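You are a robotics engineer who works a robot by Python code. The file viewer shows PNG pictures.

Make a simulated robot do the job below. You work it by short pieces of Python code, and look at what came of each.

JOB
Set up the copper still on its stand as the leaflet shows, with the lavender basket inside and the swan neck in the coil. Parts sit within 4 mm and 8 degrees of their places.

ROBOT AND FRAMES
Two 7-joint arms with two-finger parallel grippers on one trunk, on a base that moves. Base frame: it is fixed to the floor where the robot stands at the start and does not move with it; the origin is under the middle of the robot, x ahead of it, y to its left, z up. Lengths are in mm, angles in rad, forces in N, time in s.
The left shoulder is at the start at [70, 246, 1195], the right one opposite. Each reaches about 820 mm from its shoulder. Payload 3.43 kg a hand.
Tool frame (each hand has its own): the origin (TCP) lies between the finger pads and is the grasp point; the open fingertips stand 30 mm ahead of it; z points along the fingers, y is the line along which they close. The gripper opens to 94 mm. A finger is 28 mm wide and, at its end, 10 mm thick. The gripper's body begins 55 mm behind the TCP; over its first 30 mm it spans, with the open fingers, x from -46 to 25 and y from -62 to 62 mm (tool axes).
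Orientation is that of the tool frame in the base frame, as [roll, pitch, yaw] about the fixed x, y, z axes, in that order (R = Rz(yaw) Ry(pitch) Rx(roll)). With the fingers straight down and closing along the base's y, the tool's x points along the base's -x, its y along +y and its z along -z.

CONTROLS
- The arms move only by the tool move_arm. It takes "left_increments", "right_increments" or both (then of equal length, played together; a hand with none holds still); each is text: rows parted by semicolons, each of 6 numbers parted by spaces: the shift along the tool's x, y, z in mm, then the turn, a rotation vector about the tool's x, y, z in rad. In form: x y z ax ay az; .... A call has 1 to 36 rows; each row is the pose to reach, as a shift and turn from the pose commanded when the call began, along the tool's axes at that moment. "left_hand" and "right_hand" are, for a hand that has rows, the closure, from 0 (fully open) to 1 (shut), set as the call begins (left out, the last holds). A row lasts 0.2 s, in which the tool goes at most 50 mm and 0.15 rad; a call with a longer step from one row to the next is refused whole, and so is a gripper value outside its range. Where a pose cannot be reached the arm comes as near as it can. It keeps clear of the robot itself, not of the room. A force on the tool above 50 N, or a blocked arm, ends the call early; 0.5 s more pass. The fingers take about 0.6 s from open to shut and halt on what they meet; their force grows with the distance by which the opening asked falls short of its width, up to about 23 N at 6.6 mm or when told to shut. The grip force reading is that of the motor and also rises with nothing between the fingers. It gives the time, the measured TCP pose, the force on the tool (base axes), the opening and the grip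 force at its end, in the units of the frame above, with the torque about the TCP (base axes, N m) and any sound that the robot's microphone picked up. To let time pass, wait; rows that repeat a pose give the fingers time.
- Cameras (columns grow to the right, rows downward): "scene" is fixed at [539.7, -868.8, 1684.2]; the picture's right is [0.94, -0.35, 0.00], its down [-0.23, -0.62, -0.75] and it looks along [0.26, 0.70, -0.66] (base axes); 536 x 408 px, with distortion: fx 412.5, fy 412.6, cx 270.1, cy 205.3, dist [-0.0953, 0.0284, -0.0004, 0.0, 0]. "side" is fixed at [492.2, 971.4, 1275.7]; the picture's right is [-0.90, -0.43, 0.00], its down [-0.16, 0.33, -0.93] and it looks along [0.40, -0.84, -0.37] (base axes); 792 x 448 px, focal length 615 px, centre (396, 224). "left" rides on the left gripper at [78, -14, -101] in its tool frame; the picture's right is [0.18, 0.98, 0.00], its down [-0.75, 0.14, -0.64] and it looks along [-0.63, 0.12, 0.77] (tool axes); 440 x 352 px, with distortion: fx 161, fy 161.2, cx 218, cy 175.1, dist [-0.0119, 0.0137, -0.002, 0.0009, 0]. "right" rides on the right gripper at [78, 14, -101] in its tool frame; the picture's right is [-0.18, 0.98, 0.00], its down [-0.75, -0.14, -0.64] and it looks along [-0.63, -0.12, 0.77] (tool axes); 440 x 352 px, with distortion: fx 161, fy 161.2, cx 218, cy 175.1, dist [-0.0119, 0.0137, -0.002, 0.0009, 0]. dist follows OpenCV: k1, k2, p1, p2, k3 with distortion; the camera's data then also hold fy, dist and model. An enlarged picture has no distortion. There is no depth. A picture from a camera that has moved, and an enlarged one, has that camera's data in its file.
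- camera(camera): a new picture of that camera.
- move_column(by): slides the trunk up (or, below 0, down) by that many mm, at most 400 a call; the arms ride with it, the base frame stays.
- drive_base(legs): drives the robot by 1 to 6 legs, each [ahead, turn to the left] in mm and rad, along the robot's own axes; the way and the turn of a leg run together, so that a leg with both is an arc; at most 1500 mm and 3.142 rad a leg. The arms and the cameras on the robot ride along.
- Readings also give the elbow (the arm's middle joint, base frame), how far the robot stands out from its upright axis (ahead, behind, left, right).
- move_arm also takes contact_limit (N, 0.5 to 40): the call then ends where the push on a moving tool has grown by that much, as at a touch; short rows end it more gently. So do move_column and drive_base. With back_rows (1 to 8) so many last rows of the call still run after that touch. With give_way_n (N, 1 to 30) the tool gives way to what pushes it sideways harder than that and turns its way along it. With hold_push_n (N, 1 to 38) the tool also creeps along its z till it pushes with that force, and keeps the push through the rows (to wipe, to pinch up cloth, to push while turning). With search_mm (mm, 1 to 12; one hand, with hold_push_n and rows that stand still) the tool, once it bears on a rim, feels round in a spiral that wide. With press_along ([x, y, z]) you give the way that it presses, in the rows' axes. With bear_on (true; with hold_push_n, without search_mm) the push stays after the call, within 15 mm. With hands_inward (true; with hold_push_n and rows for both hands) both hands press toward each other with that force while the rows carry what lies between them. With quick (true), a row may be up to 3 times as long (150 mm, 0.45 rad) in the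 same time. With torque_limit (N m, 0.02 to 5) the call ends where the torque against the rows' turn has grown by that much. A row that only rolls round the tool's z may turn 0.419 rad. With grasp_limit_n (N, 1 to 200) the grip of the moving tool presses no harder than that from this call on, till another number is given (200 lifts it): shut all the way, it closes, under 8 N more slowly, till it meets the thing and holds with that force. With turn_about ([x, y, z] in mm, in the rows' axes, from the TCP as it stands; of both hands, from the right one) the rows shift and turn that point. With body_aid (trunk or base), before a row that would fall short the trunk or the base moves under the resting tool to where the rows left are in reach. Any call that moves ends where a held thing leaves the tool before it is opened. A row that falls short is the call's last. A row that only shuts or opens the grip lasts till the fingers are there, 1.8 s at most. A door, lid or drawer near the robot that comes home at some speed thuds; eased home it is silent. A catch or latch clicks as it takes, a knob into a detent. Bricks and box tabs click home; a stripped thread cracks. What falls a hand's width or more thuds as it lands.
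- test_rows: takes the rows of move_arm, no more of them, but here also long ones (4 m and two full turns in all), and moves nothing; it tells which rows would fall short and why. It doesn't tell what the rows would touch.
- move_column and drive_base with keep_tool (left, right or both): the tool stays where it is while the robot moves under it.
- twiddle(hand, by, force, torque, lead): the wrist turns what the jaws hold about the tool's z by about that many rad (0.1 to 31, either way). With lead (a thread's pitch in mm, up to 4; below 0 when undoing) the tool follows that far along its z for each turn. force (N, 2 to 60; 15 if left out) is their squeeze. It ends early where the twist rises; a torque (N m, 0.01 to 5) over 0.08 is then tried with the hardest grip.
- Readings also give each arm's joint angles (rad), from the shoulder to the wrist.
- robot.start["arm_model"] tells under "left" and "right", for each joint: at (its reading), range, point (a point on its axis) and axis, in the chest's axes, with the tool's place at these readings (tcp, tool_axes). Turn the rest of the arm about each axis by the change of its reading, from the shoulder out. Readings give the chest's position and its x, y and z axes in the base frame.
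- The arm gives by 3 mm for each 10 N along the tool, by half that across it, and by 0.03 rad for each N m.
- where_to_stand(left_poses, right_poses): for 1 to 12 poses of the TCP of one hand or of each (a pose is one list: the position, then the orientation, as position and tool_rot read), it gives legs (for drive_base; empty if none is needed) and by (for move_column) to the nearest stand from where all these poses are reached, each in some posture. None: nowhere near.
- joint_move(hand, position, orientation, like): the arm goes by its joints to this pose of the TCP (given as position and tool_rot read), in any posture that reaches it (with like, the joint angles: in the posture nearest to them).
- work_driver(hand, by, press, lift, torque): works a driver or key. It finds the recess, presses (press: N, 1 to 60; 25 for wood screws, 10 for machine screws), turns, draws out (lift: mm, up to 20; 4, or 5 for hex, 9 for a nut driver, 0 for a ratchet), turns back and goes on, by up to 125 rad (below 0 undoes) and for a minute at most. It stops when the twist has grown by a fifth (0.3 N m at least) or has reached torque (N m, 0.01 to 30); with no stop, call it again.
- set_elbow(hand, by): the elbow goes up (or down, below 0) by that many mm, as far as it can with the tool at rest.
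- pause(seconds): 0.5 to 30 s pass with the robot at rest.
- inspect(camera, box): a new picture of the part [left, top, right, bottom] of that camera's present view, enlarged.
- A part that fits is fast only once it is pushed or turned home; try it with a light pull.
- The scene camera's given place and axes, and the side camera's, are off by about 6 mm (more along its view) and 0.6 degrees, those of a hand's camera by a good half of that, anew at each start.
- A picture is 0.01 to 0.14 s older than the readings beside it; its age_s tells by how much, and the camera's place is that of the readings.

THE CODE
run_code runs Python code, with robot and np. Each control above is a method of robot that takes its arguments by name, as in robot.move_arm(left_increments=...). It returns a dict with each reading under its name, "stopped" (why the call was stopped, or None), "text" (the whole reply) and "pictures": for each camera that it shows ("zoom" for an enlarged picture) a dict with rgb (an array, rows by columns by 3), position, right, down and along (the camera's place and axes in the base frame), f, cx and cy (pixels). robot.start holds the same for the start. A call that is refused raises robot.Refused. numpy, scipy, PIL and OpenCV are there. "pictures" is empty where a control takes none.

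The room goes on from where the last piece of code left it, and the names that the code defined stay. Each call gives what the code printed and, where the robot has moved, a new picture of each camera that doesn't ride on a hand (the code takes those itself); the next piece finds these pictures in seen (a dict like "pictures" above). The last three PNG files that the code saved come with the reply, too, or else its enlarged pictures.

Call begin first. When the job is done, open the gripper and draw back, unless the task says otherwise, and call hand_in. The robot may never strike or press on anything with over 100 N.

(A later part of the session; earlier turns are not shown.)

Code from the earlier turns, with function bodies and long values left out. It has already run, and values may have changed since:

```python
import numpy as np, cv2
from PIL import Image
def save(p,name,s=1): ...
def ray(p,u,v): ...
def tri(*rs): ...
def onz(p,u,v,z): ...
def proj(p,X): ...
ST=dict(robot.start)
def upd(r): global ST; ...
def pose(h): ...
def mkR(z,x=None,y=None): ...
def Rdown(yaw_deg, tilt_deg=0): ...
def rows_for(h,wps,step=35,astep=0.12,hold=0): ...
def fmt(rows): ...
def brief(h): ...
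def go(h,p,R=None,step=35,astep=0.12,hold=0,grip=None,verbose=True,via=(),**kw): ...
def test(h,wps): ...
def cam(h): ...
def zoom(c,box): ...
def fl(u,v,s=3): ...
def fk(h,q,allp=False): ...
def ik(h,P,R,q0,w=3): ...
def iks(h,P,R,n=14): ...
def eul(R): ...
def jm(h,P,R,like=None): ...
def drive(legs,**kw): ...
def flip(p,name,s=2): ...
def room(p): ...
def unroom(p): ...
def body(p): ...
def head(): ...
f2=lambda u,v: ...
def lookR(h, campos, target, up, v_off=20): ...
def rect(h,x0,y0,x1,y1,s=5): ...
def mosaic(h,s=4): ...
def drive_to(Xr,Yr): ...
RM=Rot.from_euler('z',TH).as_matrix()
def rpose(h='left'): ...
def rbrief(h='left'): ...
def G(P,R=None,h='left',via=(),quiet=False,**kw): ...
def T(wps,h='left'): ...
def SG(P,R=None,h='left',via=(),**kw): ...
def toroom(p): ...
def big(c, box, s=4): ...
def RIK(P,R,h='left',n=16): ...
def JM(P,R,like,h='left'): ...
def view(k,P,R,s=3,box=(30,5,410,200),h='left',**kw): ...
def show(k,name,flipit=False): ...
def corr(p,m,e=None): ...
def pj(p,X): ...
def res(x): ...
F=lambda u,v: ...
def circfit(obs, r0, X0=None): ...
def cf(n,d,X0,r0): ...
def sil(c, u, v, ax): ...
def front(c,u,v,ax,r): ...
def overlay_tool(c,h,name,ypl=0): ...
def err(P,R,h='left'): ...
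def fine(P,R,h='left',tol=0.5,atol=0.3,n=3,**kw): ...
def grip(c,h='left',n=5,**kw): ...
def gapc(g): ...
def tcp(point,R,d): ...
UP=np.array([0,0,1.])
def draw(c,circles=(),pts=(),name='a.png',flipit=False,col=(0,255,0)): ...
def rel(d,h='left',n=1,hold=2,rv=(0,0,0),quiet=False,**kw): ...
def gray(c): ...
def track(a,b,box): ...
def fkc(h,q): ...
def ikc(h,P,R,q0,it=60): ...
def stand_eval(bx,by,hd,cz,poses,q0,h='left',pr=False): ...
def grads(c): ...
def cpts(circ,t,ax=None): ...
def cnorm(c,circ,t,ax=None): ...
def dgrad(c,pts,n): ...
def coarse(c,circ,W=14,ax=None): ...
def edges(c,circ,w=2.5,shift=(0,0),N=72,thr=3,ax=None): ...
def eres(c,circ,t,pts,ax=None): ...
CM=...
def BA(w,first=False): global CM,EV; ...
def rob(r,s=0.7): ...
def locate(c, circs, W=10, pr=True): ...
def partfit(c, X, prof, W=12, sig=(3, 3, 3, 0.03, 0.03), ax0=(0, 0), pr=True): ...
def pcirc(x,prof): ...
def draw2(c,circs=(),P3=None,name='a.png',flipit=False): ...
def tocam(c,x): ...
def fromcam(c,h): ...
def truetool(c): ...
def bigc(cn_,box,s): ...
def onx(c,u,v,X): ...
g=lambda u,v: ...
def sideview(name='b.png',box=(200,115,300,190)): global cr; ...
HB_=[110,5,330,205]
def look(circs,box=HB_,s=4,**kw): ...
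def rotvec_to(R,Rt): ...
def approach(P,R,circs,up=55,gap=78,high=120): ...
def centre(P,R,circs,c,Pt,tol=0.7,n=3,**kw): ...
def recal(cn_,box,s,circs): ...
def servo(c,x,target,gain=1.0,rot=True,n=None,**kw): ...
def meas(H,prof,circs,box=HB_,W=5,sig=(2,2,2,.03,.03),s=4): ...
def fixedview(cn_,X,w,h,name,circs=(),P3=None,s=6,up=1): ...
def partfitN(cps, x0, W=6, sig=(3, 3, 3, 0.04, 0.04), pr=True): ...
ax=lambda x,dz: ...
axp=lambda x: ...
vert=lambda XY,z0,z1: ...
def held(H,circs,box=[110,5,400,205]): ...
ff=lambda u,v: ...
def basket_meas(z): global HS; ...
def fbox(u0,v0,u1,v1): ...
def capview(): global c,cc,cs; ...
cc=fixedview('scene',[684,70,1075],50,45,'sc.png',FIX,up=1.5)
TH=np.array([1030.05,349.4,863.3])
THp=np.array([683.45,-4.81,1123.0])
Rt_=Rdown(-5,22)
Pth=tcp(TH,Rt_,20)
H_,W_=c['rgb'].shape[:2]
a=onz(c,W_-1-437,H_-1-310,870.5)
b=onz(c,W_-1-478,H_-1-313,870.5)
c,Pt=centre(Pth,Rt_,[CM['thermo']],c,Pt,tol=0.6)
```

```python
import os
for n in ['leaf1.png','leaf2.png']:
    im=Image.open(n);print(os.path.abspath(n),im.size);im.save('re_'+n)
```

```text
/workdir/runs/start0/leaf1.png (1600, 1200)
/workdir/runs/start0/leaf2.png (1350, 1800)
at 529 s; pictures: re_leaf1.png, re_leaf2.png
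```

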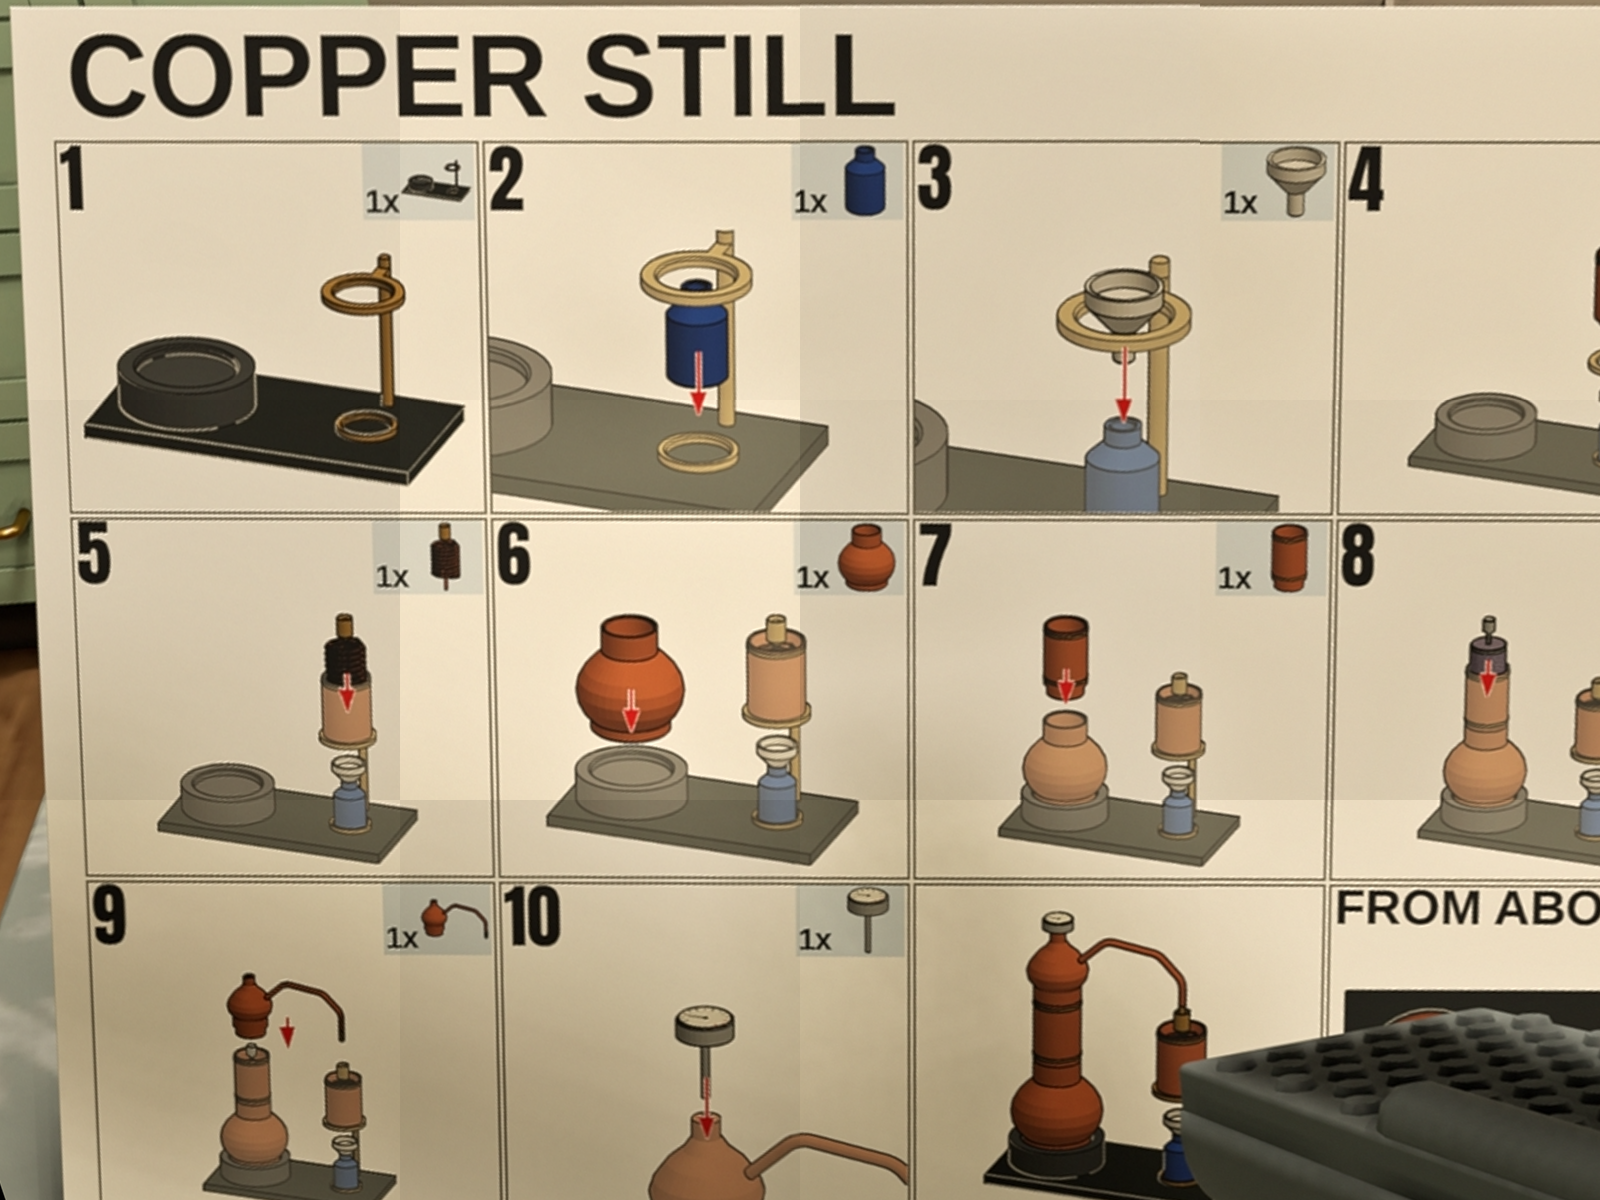

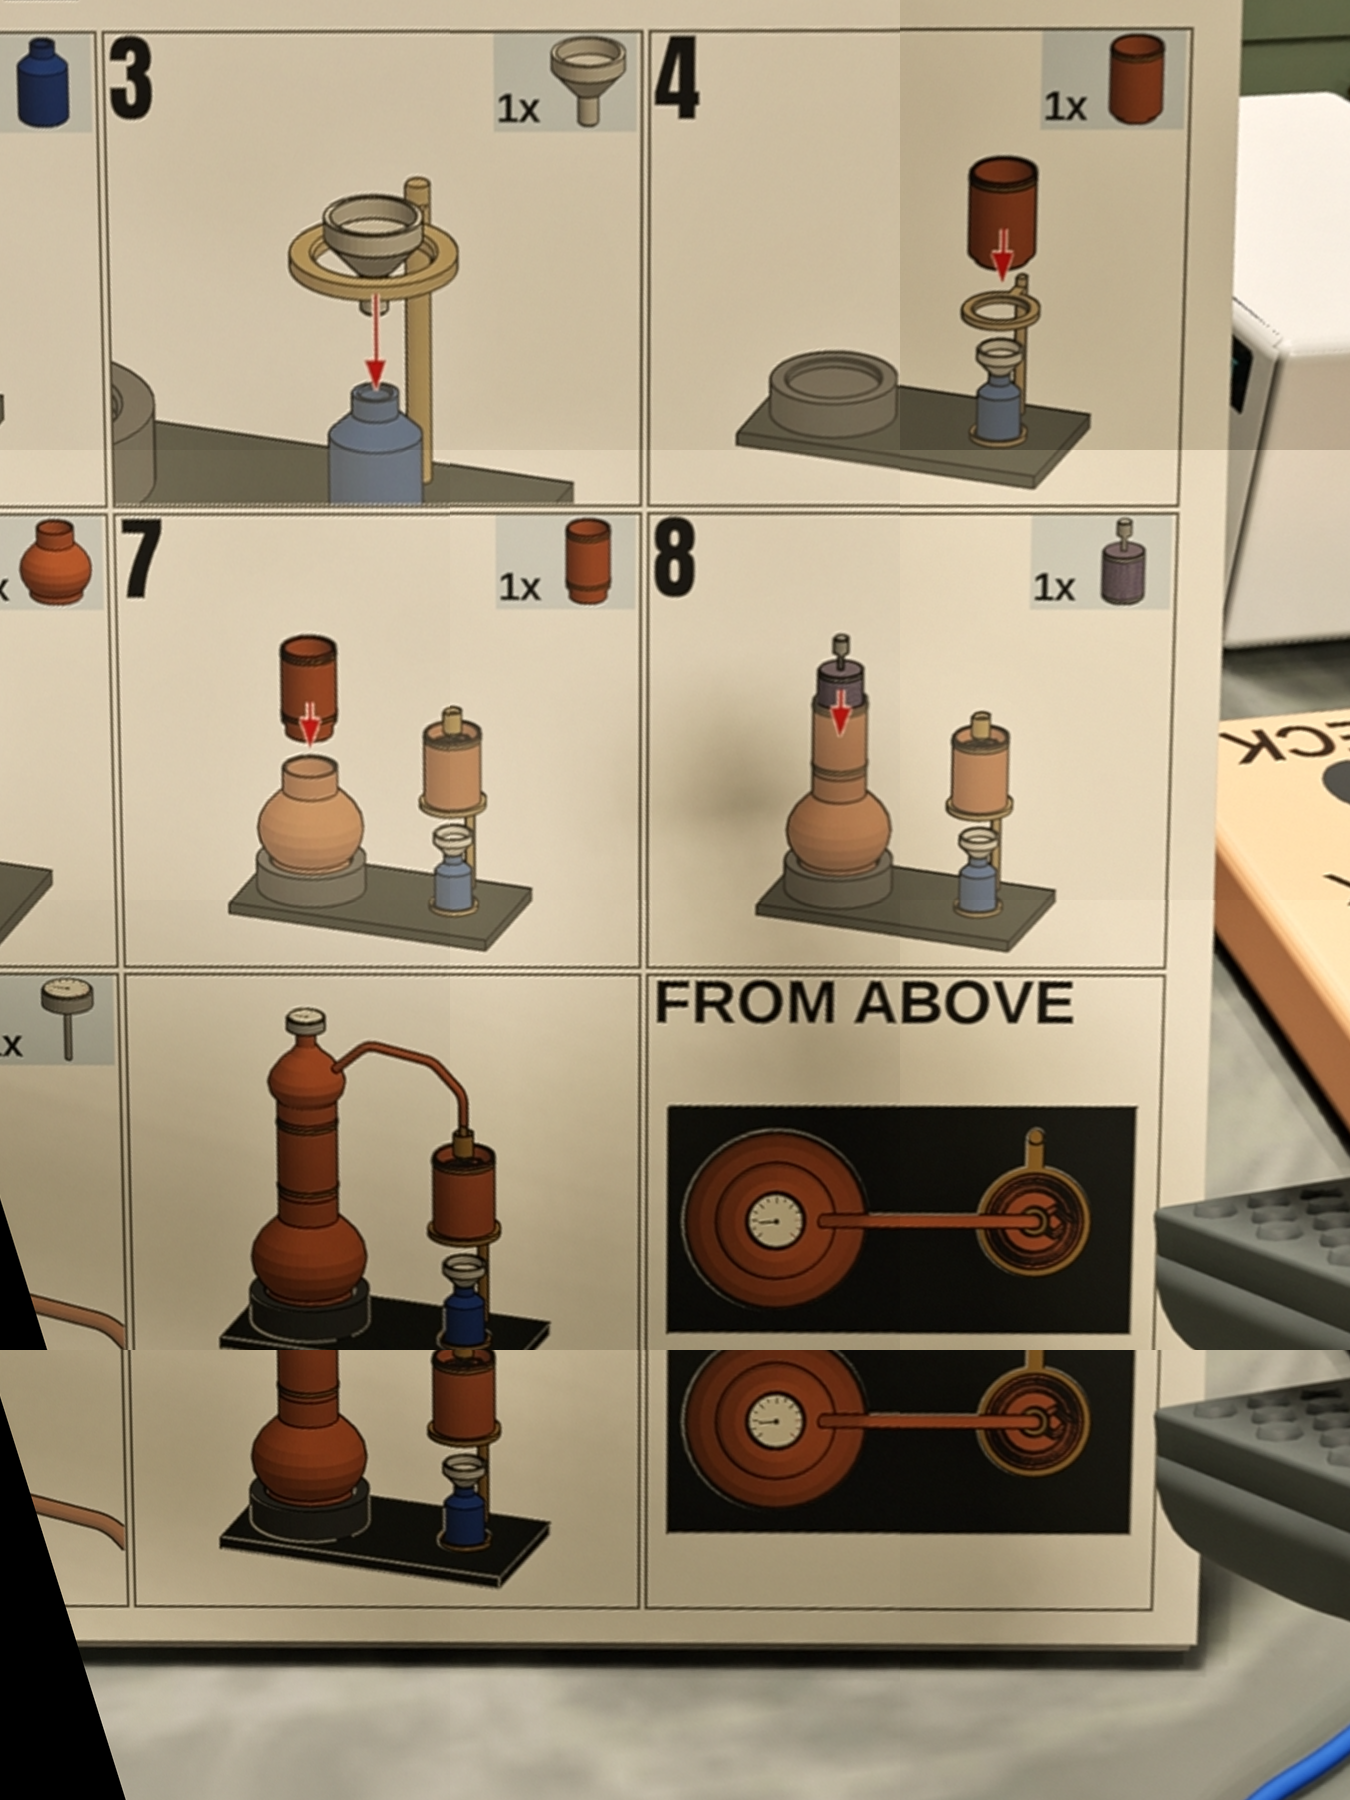

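```python
grip(1.0,n=8,grasp_limit_n=14)
r=upd(robot.pause(seconds=0.6));print(rbrief())
c=bigc('left',HB_,4)
x=partfit(c,CM['thermo'][:3],[(0,16.35)],sig=(2,2,2,.01,.01))
draw2(c,[CM['thermo']],name='a.png',flipit=True)
cs=fixedview('side',[1030,349,860],45,55,'s.png',[CM['thermo']])
```

```text
left P[1022.7  349.6  883. ] yaw -4.8 tilt 22.3 ylean -0.0 F[-0.2 -0.3  0.6] gap 35.0 gf 13.1 stop None
left P[1022.7  349.7  883. ] yaw -4.8 tilt 22.3 ylean -0.0 F[ 0.2 -0.6  0.5] gap 35.0 gf 13.3 stop None
part [1029.88  349.92  870.79] lean deg [-0.33  0.05] [(59, 0.15)]
at 533 s; pictures: scene, side, a.png, s.png
```

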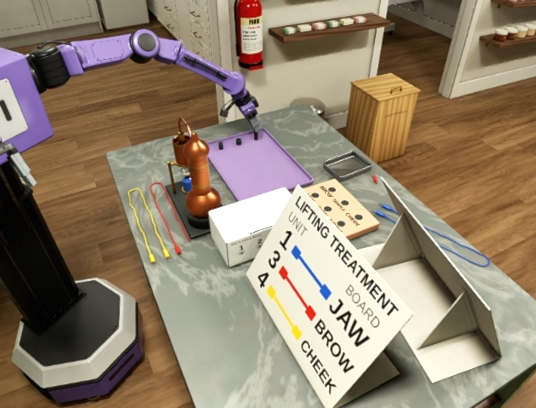

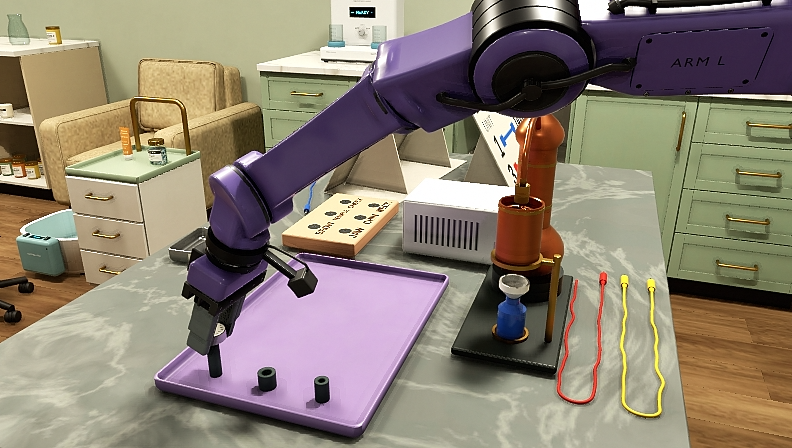

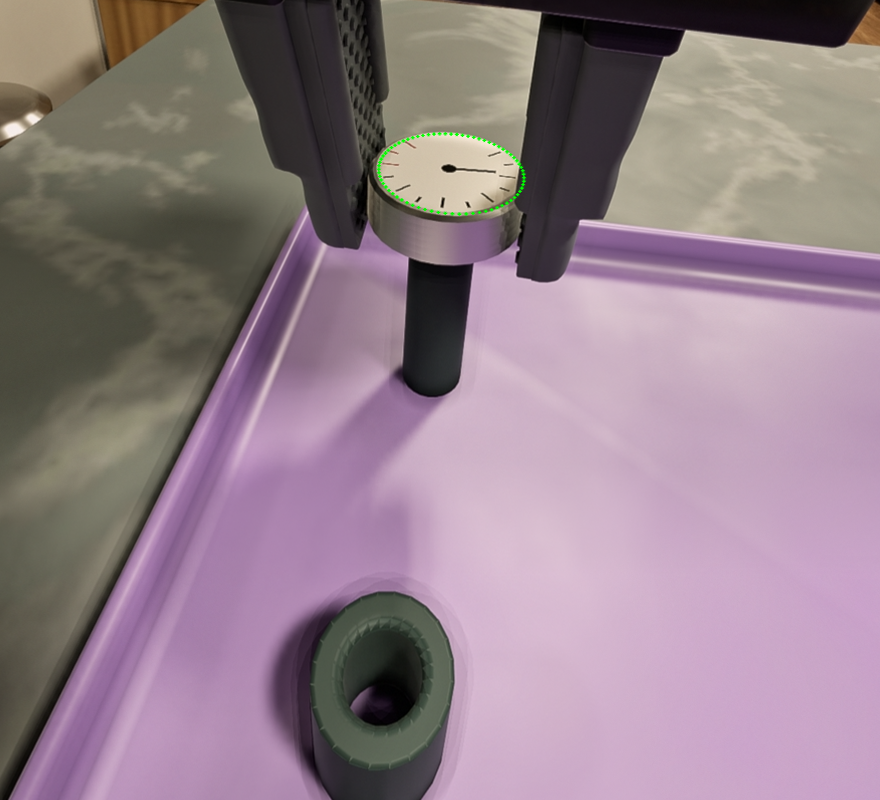

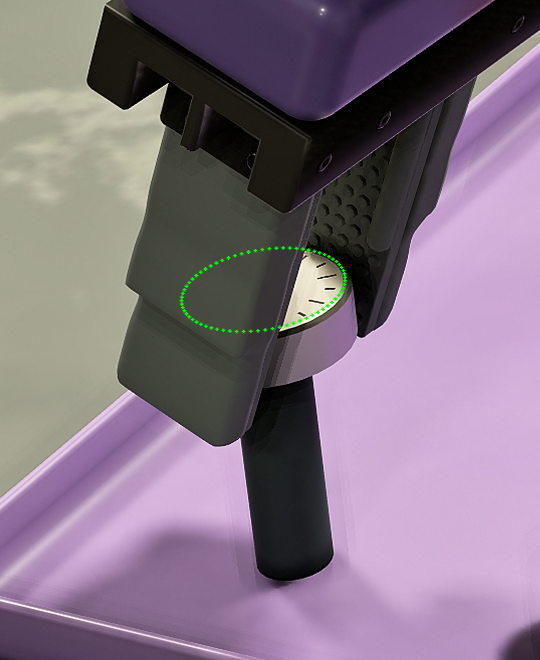

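```python
rel([0,0,25],n=14,hold=2,contact_limit=4)
cs=fixedview('side',[1030,349,870],45,60,'s0.png',[CM['thermo']])
if ST.get('stopped') is None:
    rel([0,0,45],n=20,hold=3,contact_limit=4)
c=bigc('left',HB_,4)
draw2(c,[],name='a.png',flipit=True)
cs=fixedview('side',[1030,349,890],50,70,'s.png',[])
```

```text
asked [ 0  0 25] got [-0.56  0.37 24.8 ] left P[1022.1  350.1  907.8] yaw -4.8 tilt 22.3 ylean -0.0 F[-0.3 -0.8 -0.4] gap 35.0 gf 13.0 stop None
asked [ 0  0 45] got [-0.16  1.13 45.3 ] left P[1022.   351.2  953.1] yaw -4.8 tilt 22.3 ylean -0.0 F[-0.1 -0.5  0.4] gap 35.0 gf 12.7 stop None
at 541 s; pictures: scene, side, s0.png, a.png, s.png
```

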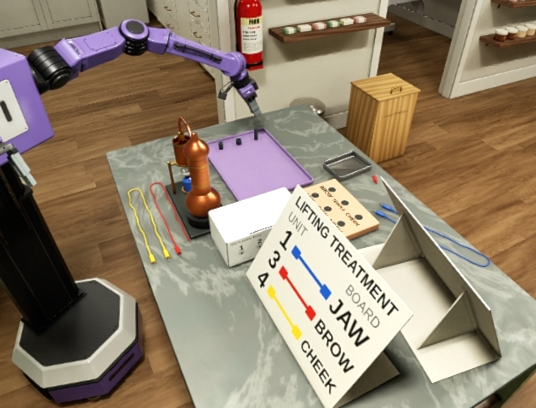

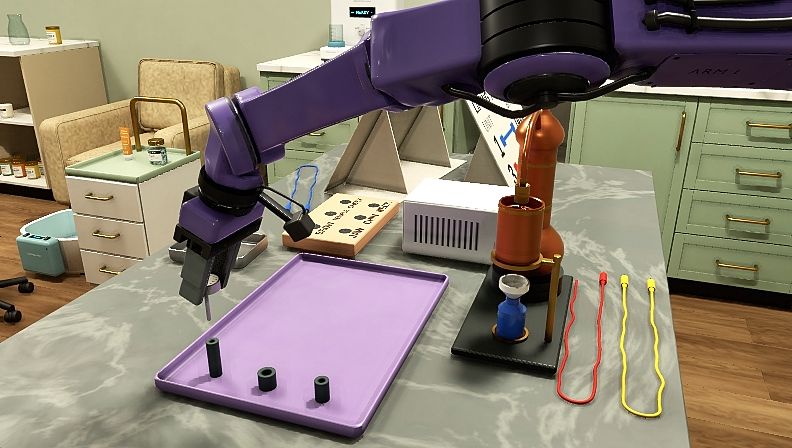

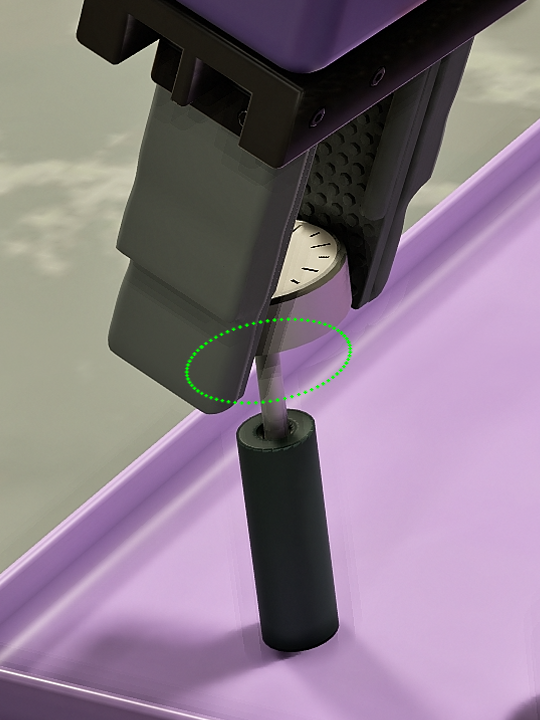

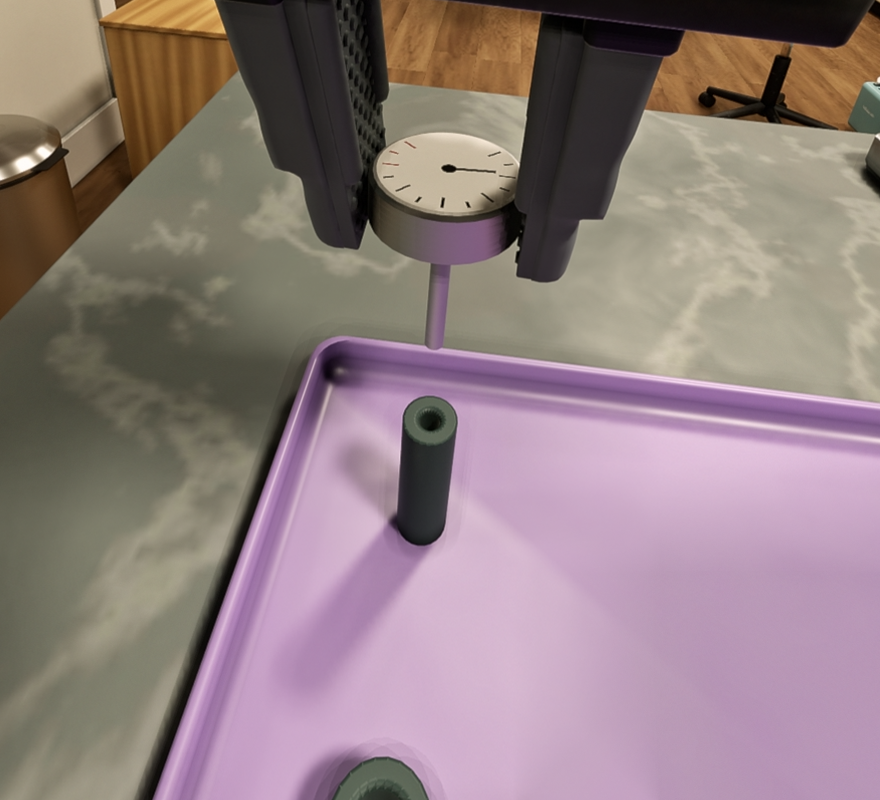

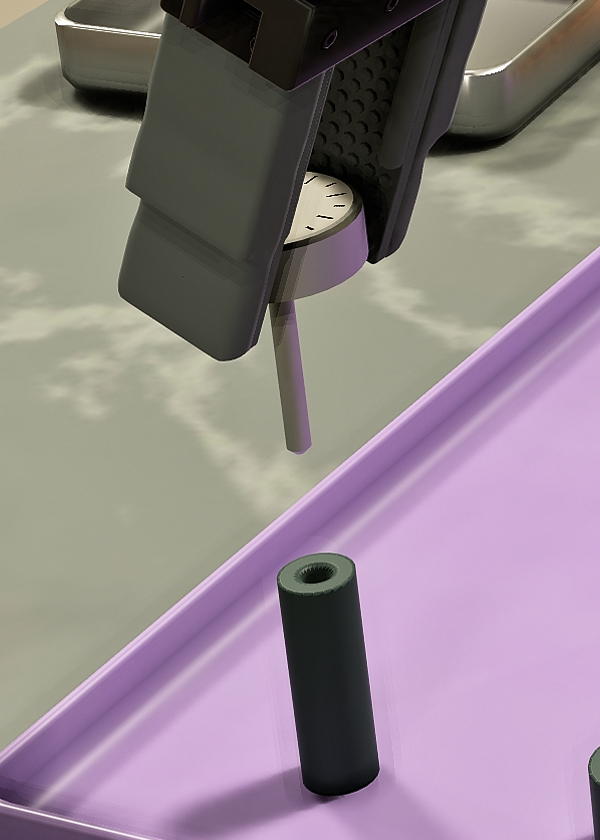

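```python
H_,W_=c['rgb'].shape[:2]
tip,e=tri(ray(cs,299,451),ray(c,W_-1-433.5,H_-1-346));print('tip',tip,e)
x=partfit(c,CM['thermo'][:3]+[-.5,1,70],[(0,16.35)],sig=(2,2,2,.01,.01))
Pc,Rc_=rpose();print('dial-tcp',x[:3]-Pc,'tip-tcp',tip-Pc)
Hth=tocam(c,x);offtip=tip-Pc;Rth=Rc_.copy()
Pab=np.array([683.45,-4.81,1115.8+30])-offtip;print(Pab)
print(T([([1000,345,1100],Rth),([900,300,1230],Rth),([760,100,1250],Rth),(Pab+UP*25,Rth),(Pab,Rth),(Pab-UP*75,Rth)]))
```

```text
tip [1030.2  349.7  882.7] [0.5, 0.5]
part [1026.77  349.43  940.29] lean deg [-0.24 -0.51] [(58, 0.22)]
dial-tcp [  4.79793575  -1.75130716 -12.80990936] tip-tcp [  8.2266654   -1.48195194 -70.4       ]
[ 675.2233346    -3.32804806 1216.2       ]
every row is in reach
at 541 s; pictures: scene, side
```

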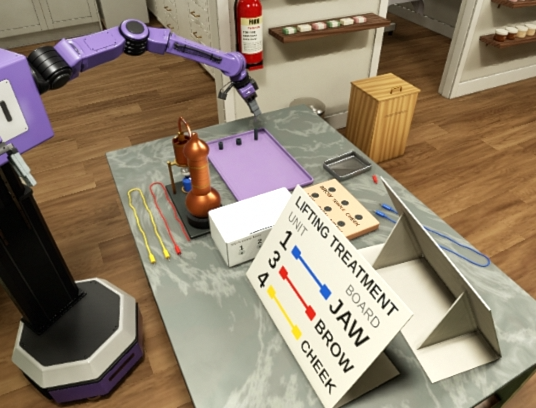

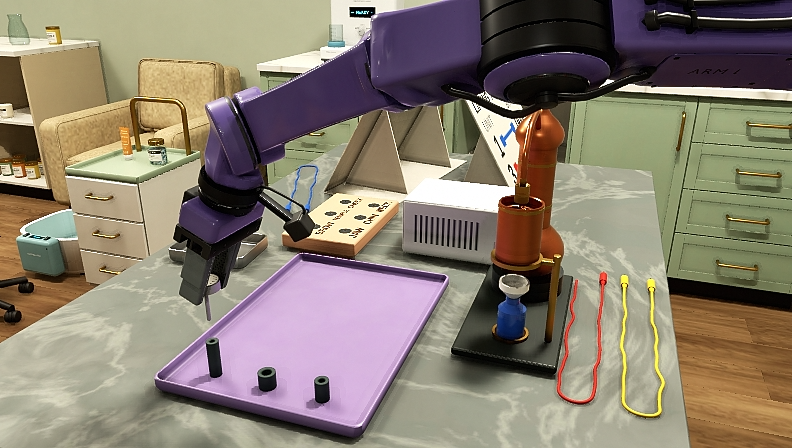

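```python
el=lambda:print('elbow',(RM.T@np.array(ST['left_elbow'])).round(0))
SG([1000,345,1100],Rth,step=25);el()
SG([900,300,1240],Rth,step=25);el()
SG([800,150,1255],Rth,step=25);el()
```

```text
left P[1001.5  343.9 1099.3] yaw -5.0 tilt 22.1 ylean -0.2 F[ 1.1  1.2 -0.5] gap 35.0 gf 12.9 stop None
elbow [ 630.  481. 1210.]
left P[ 899.9  300.5 1239.8] yaw -5.0 tilt 22.1 ylean -0.2 F[-0.8  0.  -0.1] gap 35.0 gf 12.7 stop None
elbow [ 627.  491. 1222.]
left P[ 799.4  147.4 1254.5] yaw -4.6 tilt 22.4 ylean 0.3 F[-0.4 -0.9 -0.6] gap 35.0 gf 13.4 stop None
elbow [ 645.  443. 1282.]
at 547 s; pictures: scene, side
```

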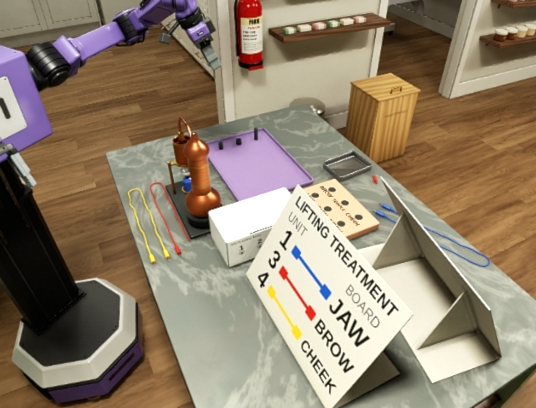

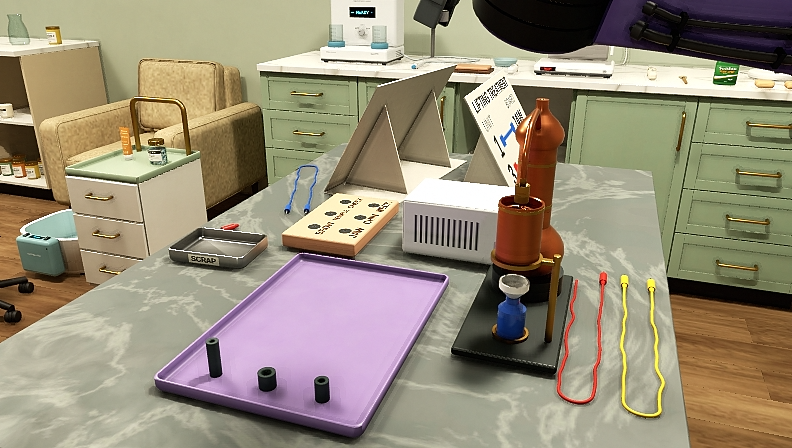

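```python
SG(Pab+UP*30,Rth,step=20);el()
SG(Pab-UP*15,Rth,step=8,hold=3,contact_limit=4);el()
CAP=[CM['cap2']]
def thview():
    global cs,cc,c
    cs=fixedview('side',[683.5,-5,1130],40,45,'s.png',CAP,up=1.6)
    cc=fixedview('scene',[683.5,-5,1130],30,30,'sc.png',CAP,up=2.2)
    c=bigc('left',[160,10,280,150],6)
    draw2(c,CAP,name='a.png',flipit=True)
thview()
```

```text
left P[ 675.7   -2.4 1246.5] yaw -4.8 tilt 22.3 ylean 0.1 F[-0.5  0.2  0. ] gap 35.0 gf 13.1 stop None
elbow [ 643.  333. 1366.]
left P[ 676.3   -3.4 1201.9] yaw -5.0 tilt 22.2 ylean -0.1 F[-0.7  0.7 -0.5] gap 35.0 gf 13.2 stop None
elbow [ 651.  334. 1351.]
at 552 s; pictures: scene, side, s.png, sc.png, a.png
```

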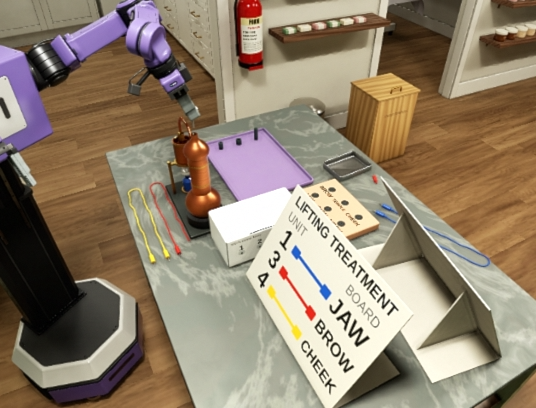

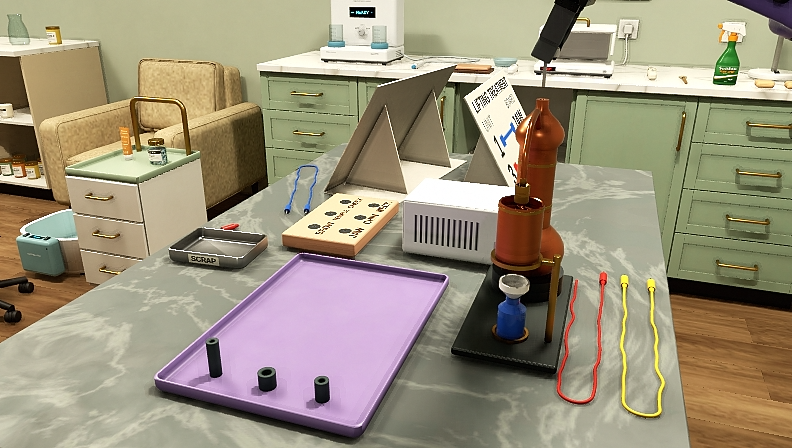

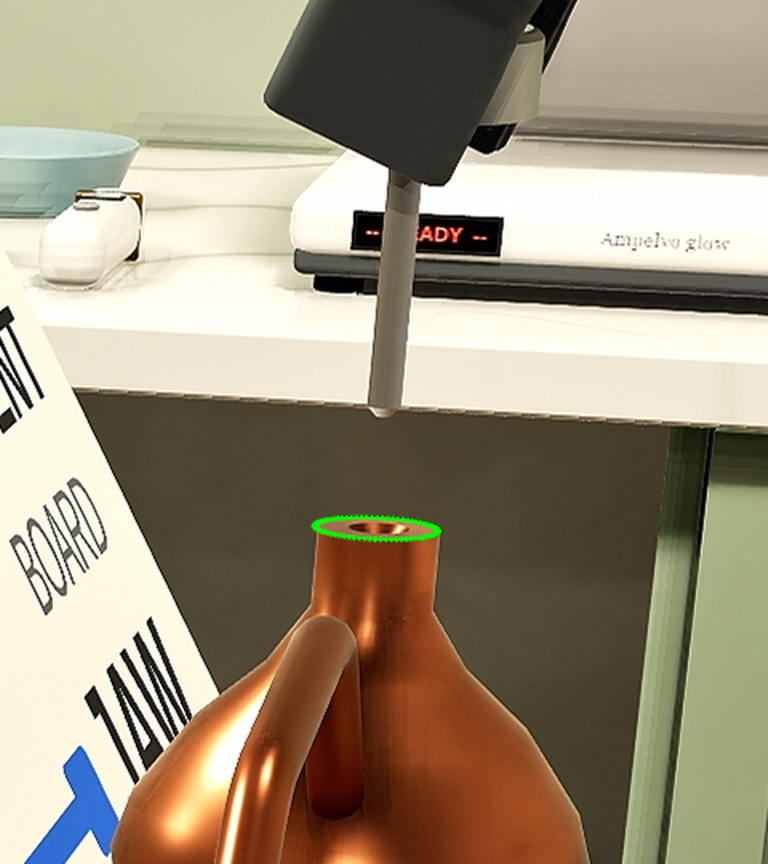

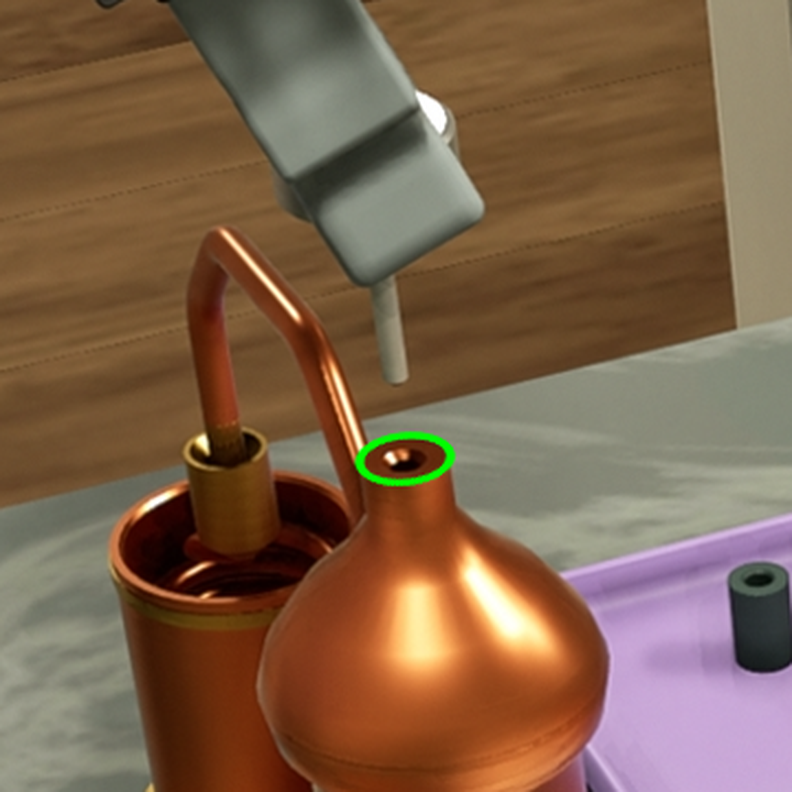

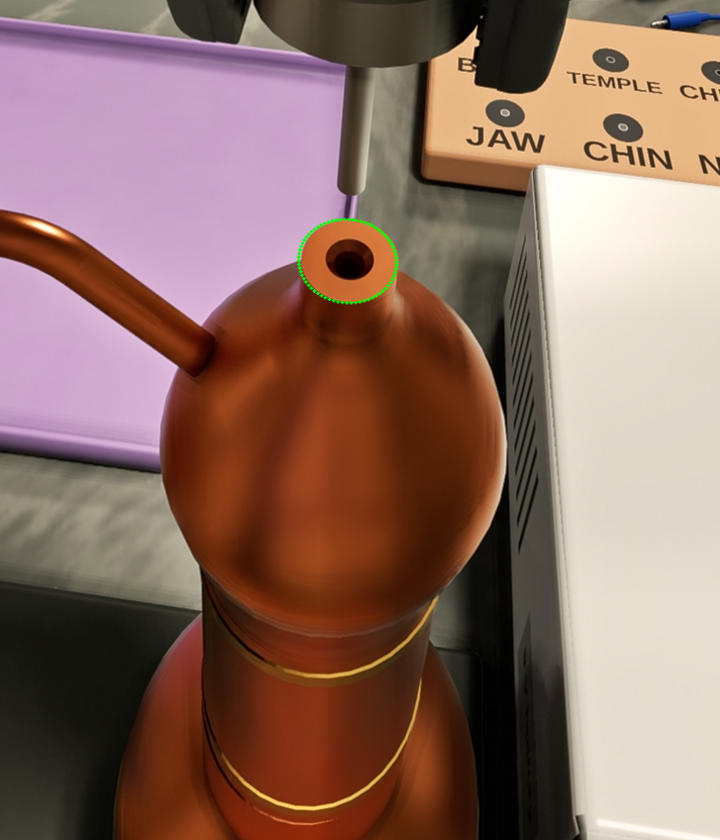

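```python
H_,W_=c['rgb'].shape[:2]
tp,e1=tri(ray(cs,383.5/1.6,410/1.6),ray(c,W_-1-351.5,H_-1-184))
ho,e2=tri(ray(cs,378/1.6,528/1.6),ray(c,W_-1-349.5,H_-1-259))
up_,e3=tri(ray(cs,403.5/1.6,190/1.6),ray(c,W_-1-360,H_-1-75))
print(tp,e1,ho,e2,tp-ho)
# stem direction from the two image lines
def plane(c_,a,b): o,d1=ray(c_,*a);_,d2=ray(c_,*b);n=np.cross(d1,d2);return n/np.linalg.norm(n)
n1=plane(cs,(384/1.6,405/1.6),(403.5/1.6,190/1.6));n2=plane(c,(W_-1-351.8,H_-1-182),(W_-1-360,H_-1-75))
d=np.cross(n1,n2);d/=np.linalg.norm(d)*np.sign(d[2]);print('stem dir',d,np.degrees(d[:2]))
```

```text
[ 684.2   -4.3 1133.7] [0.5, 0.5] [ 683.2   -5.2 1115.8] [0.2, 0.2] [ 1.   0.9 17.9]
stem dir [0.00055232 0.00737614 0.99997264] [0.03164579 0.4226219 ]
at 552 s; pictures: none, as the robot has not moved
```

```python
rel([-0.9,-0.8,-13],n=8,hold=3,contact_limit=2.5)
thview()
```

```text
asked [ -0.9  -0.8 -13. ] got [ -0.92  -0.89 -13.6 ] left P[ 675.4   -4.3 1188.3] yaw -5.0 tilt 22.3 ylean -0.1 F[ 0.2  0.3 -0.3] gap 35.0 gf 12.8 stop None
at 554 s; pictures: scene, side, s.png, sc.png, a.png
```

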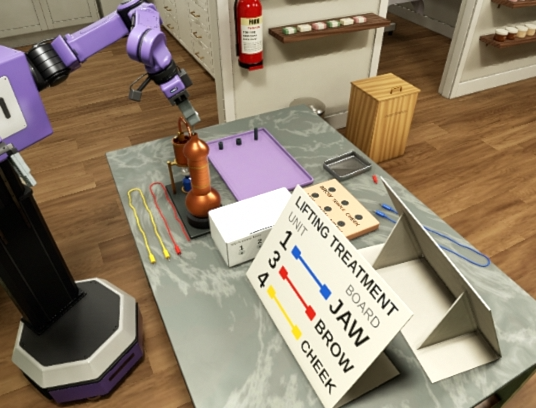

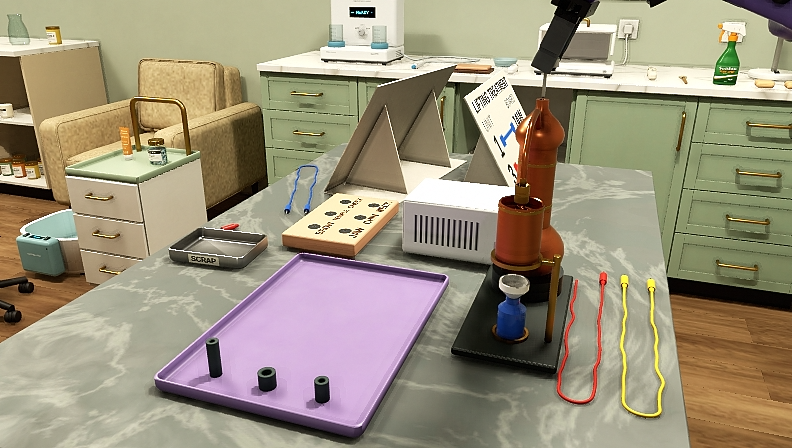

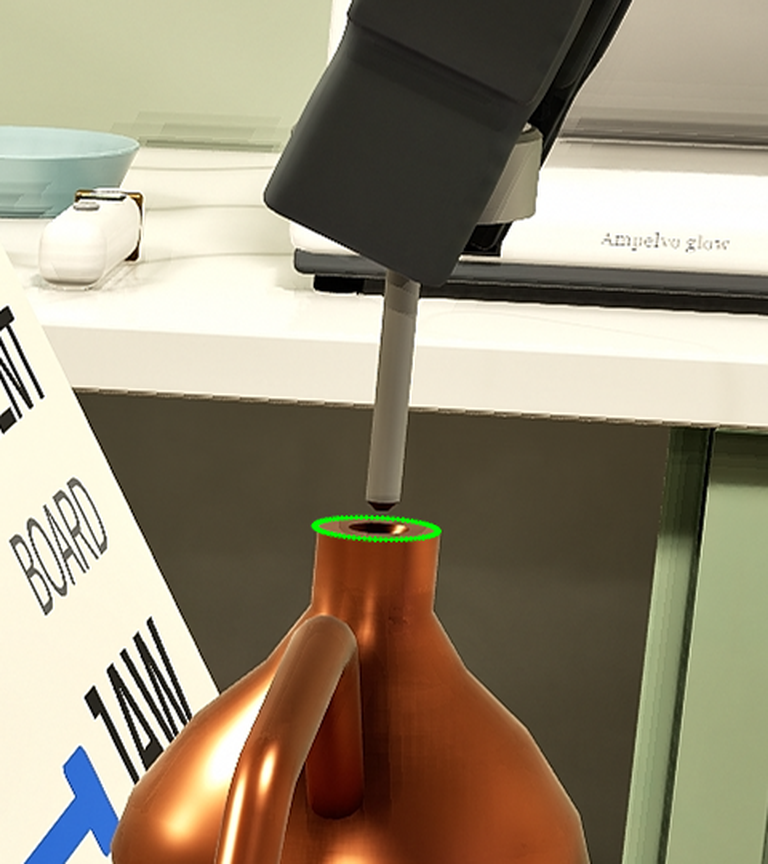

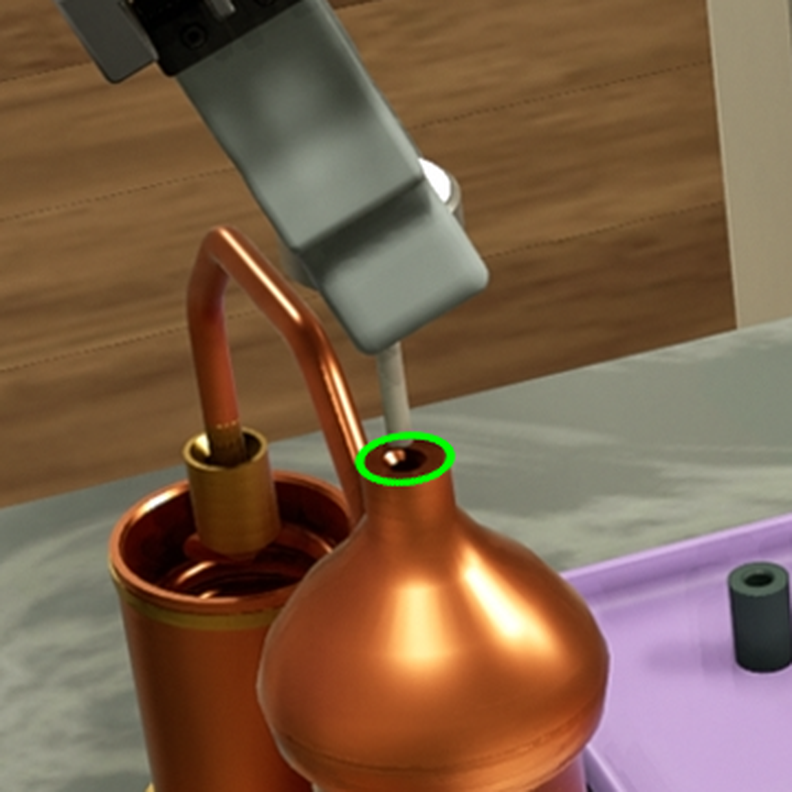

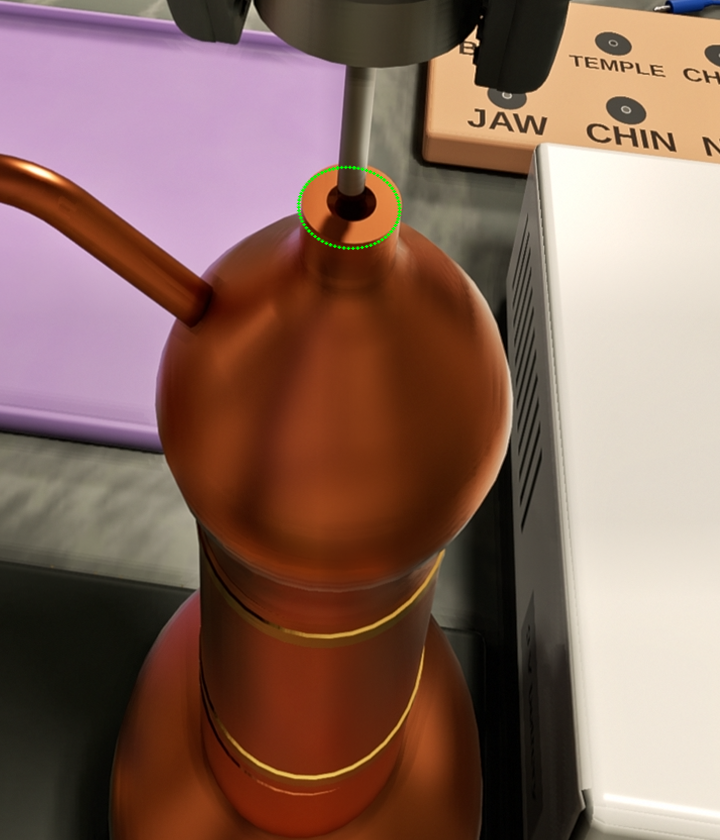

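```python
rel([0,0,-22],n=22,hold=3,contact_limit=2.5)
thview()
```

```text
asked [  0   0 -22] got [ -0.04   0.51 -20.1 ] left P[ 675.4   -3.8 1168.2] yaw -4.9 tilt 22.2 ylean -0.1 F[ 0.7 -0.5 -0.8] gap 35.0 gf 12.9 stop stopped in row 22 (left hand): the force on the tool changed by as much as was asked; the commanded pose now lies on the row's line, as far along as the tool got
at 559 s; pictures: scene, side, s.png, sc.png, a.png
```

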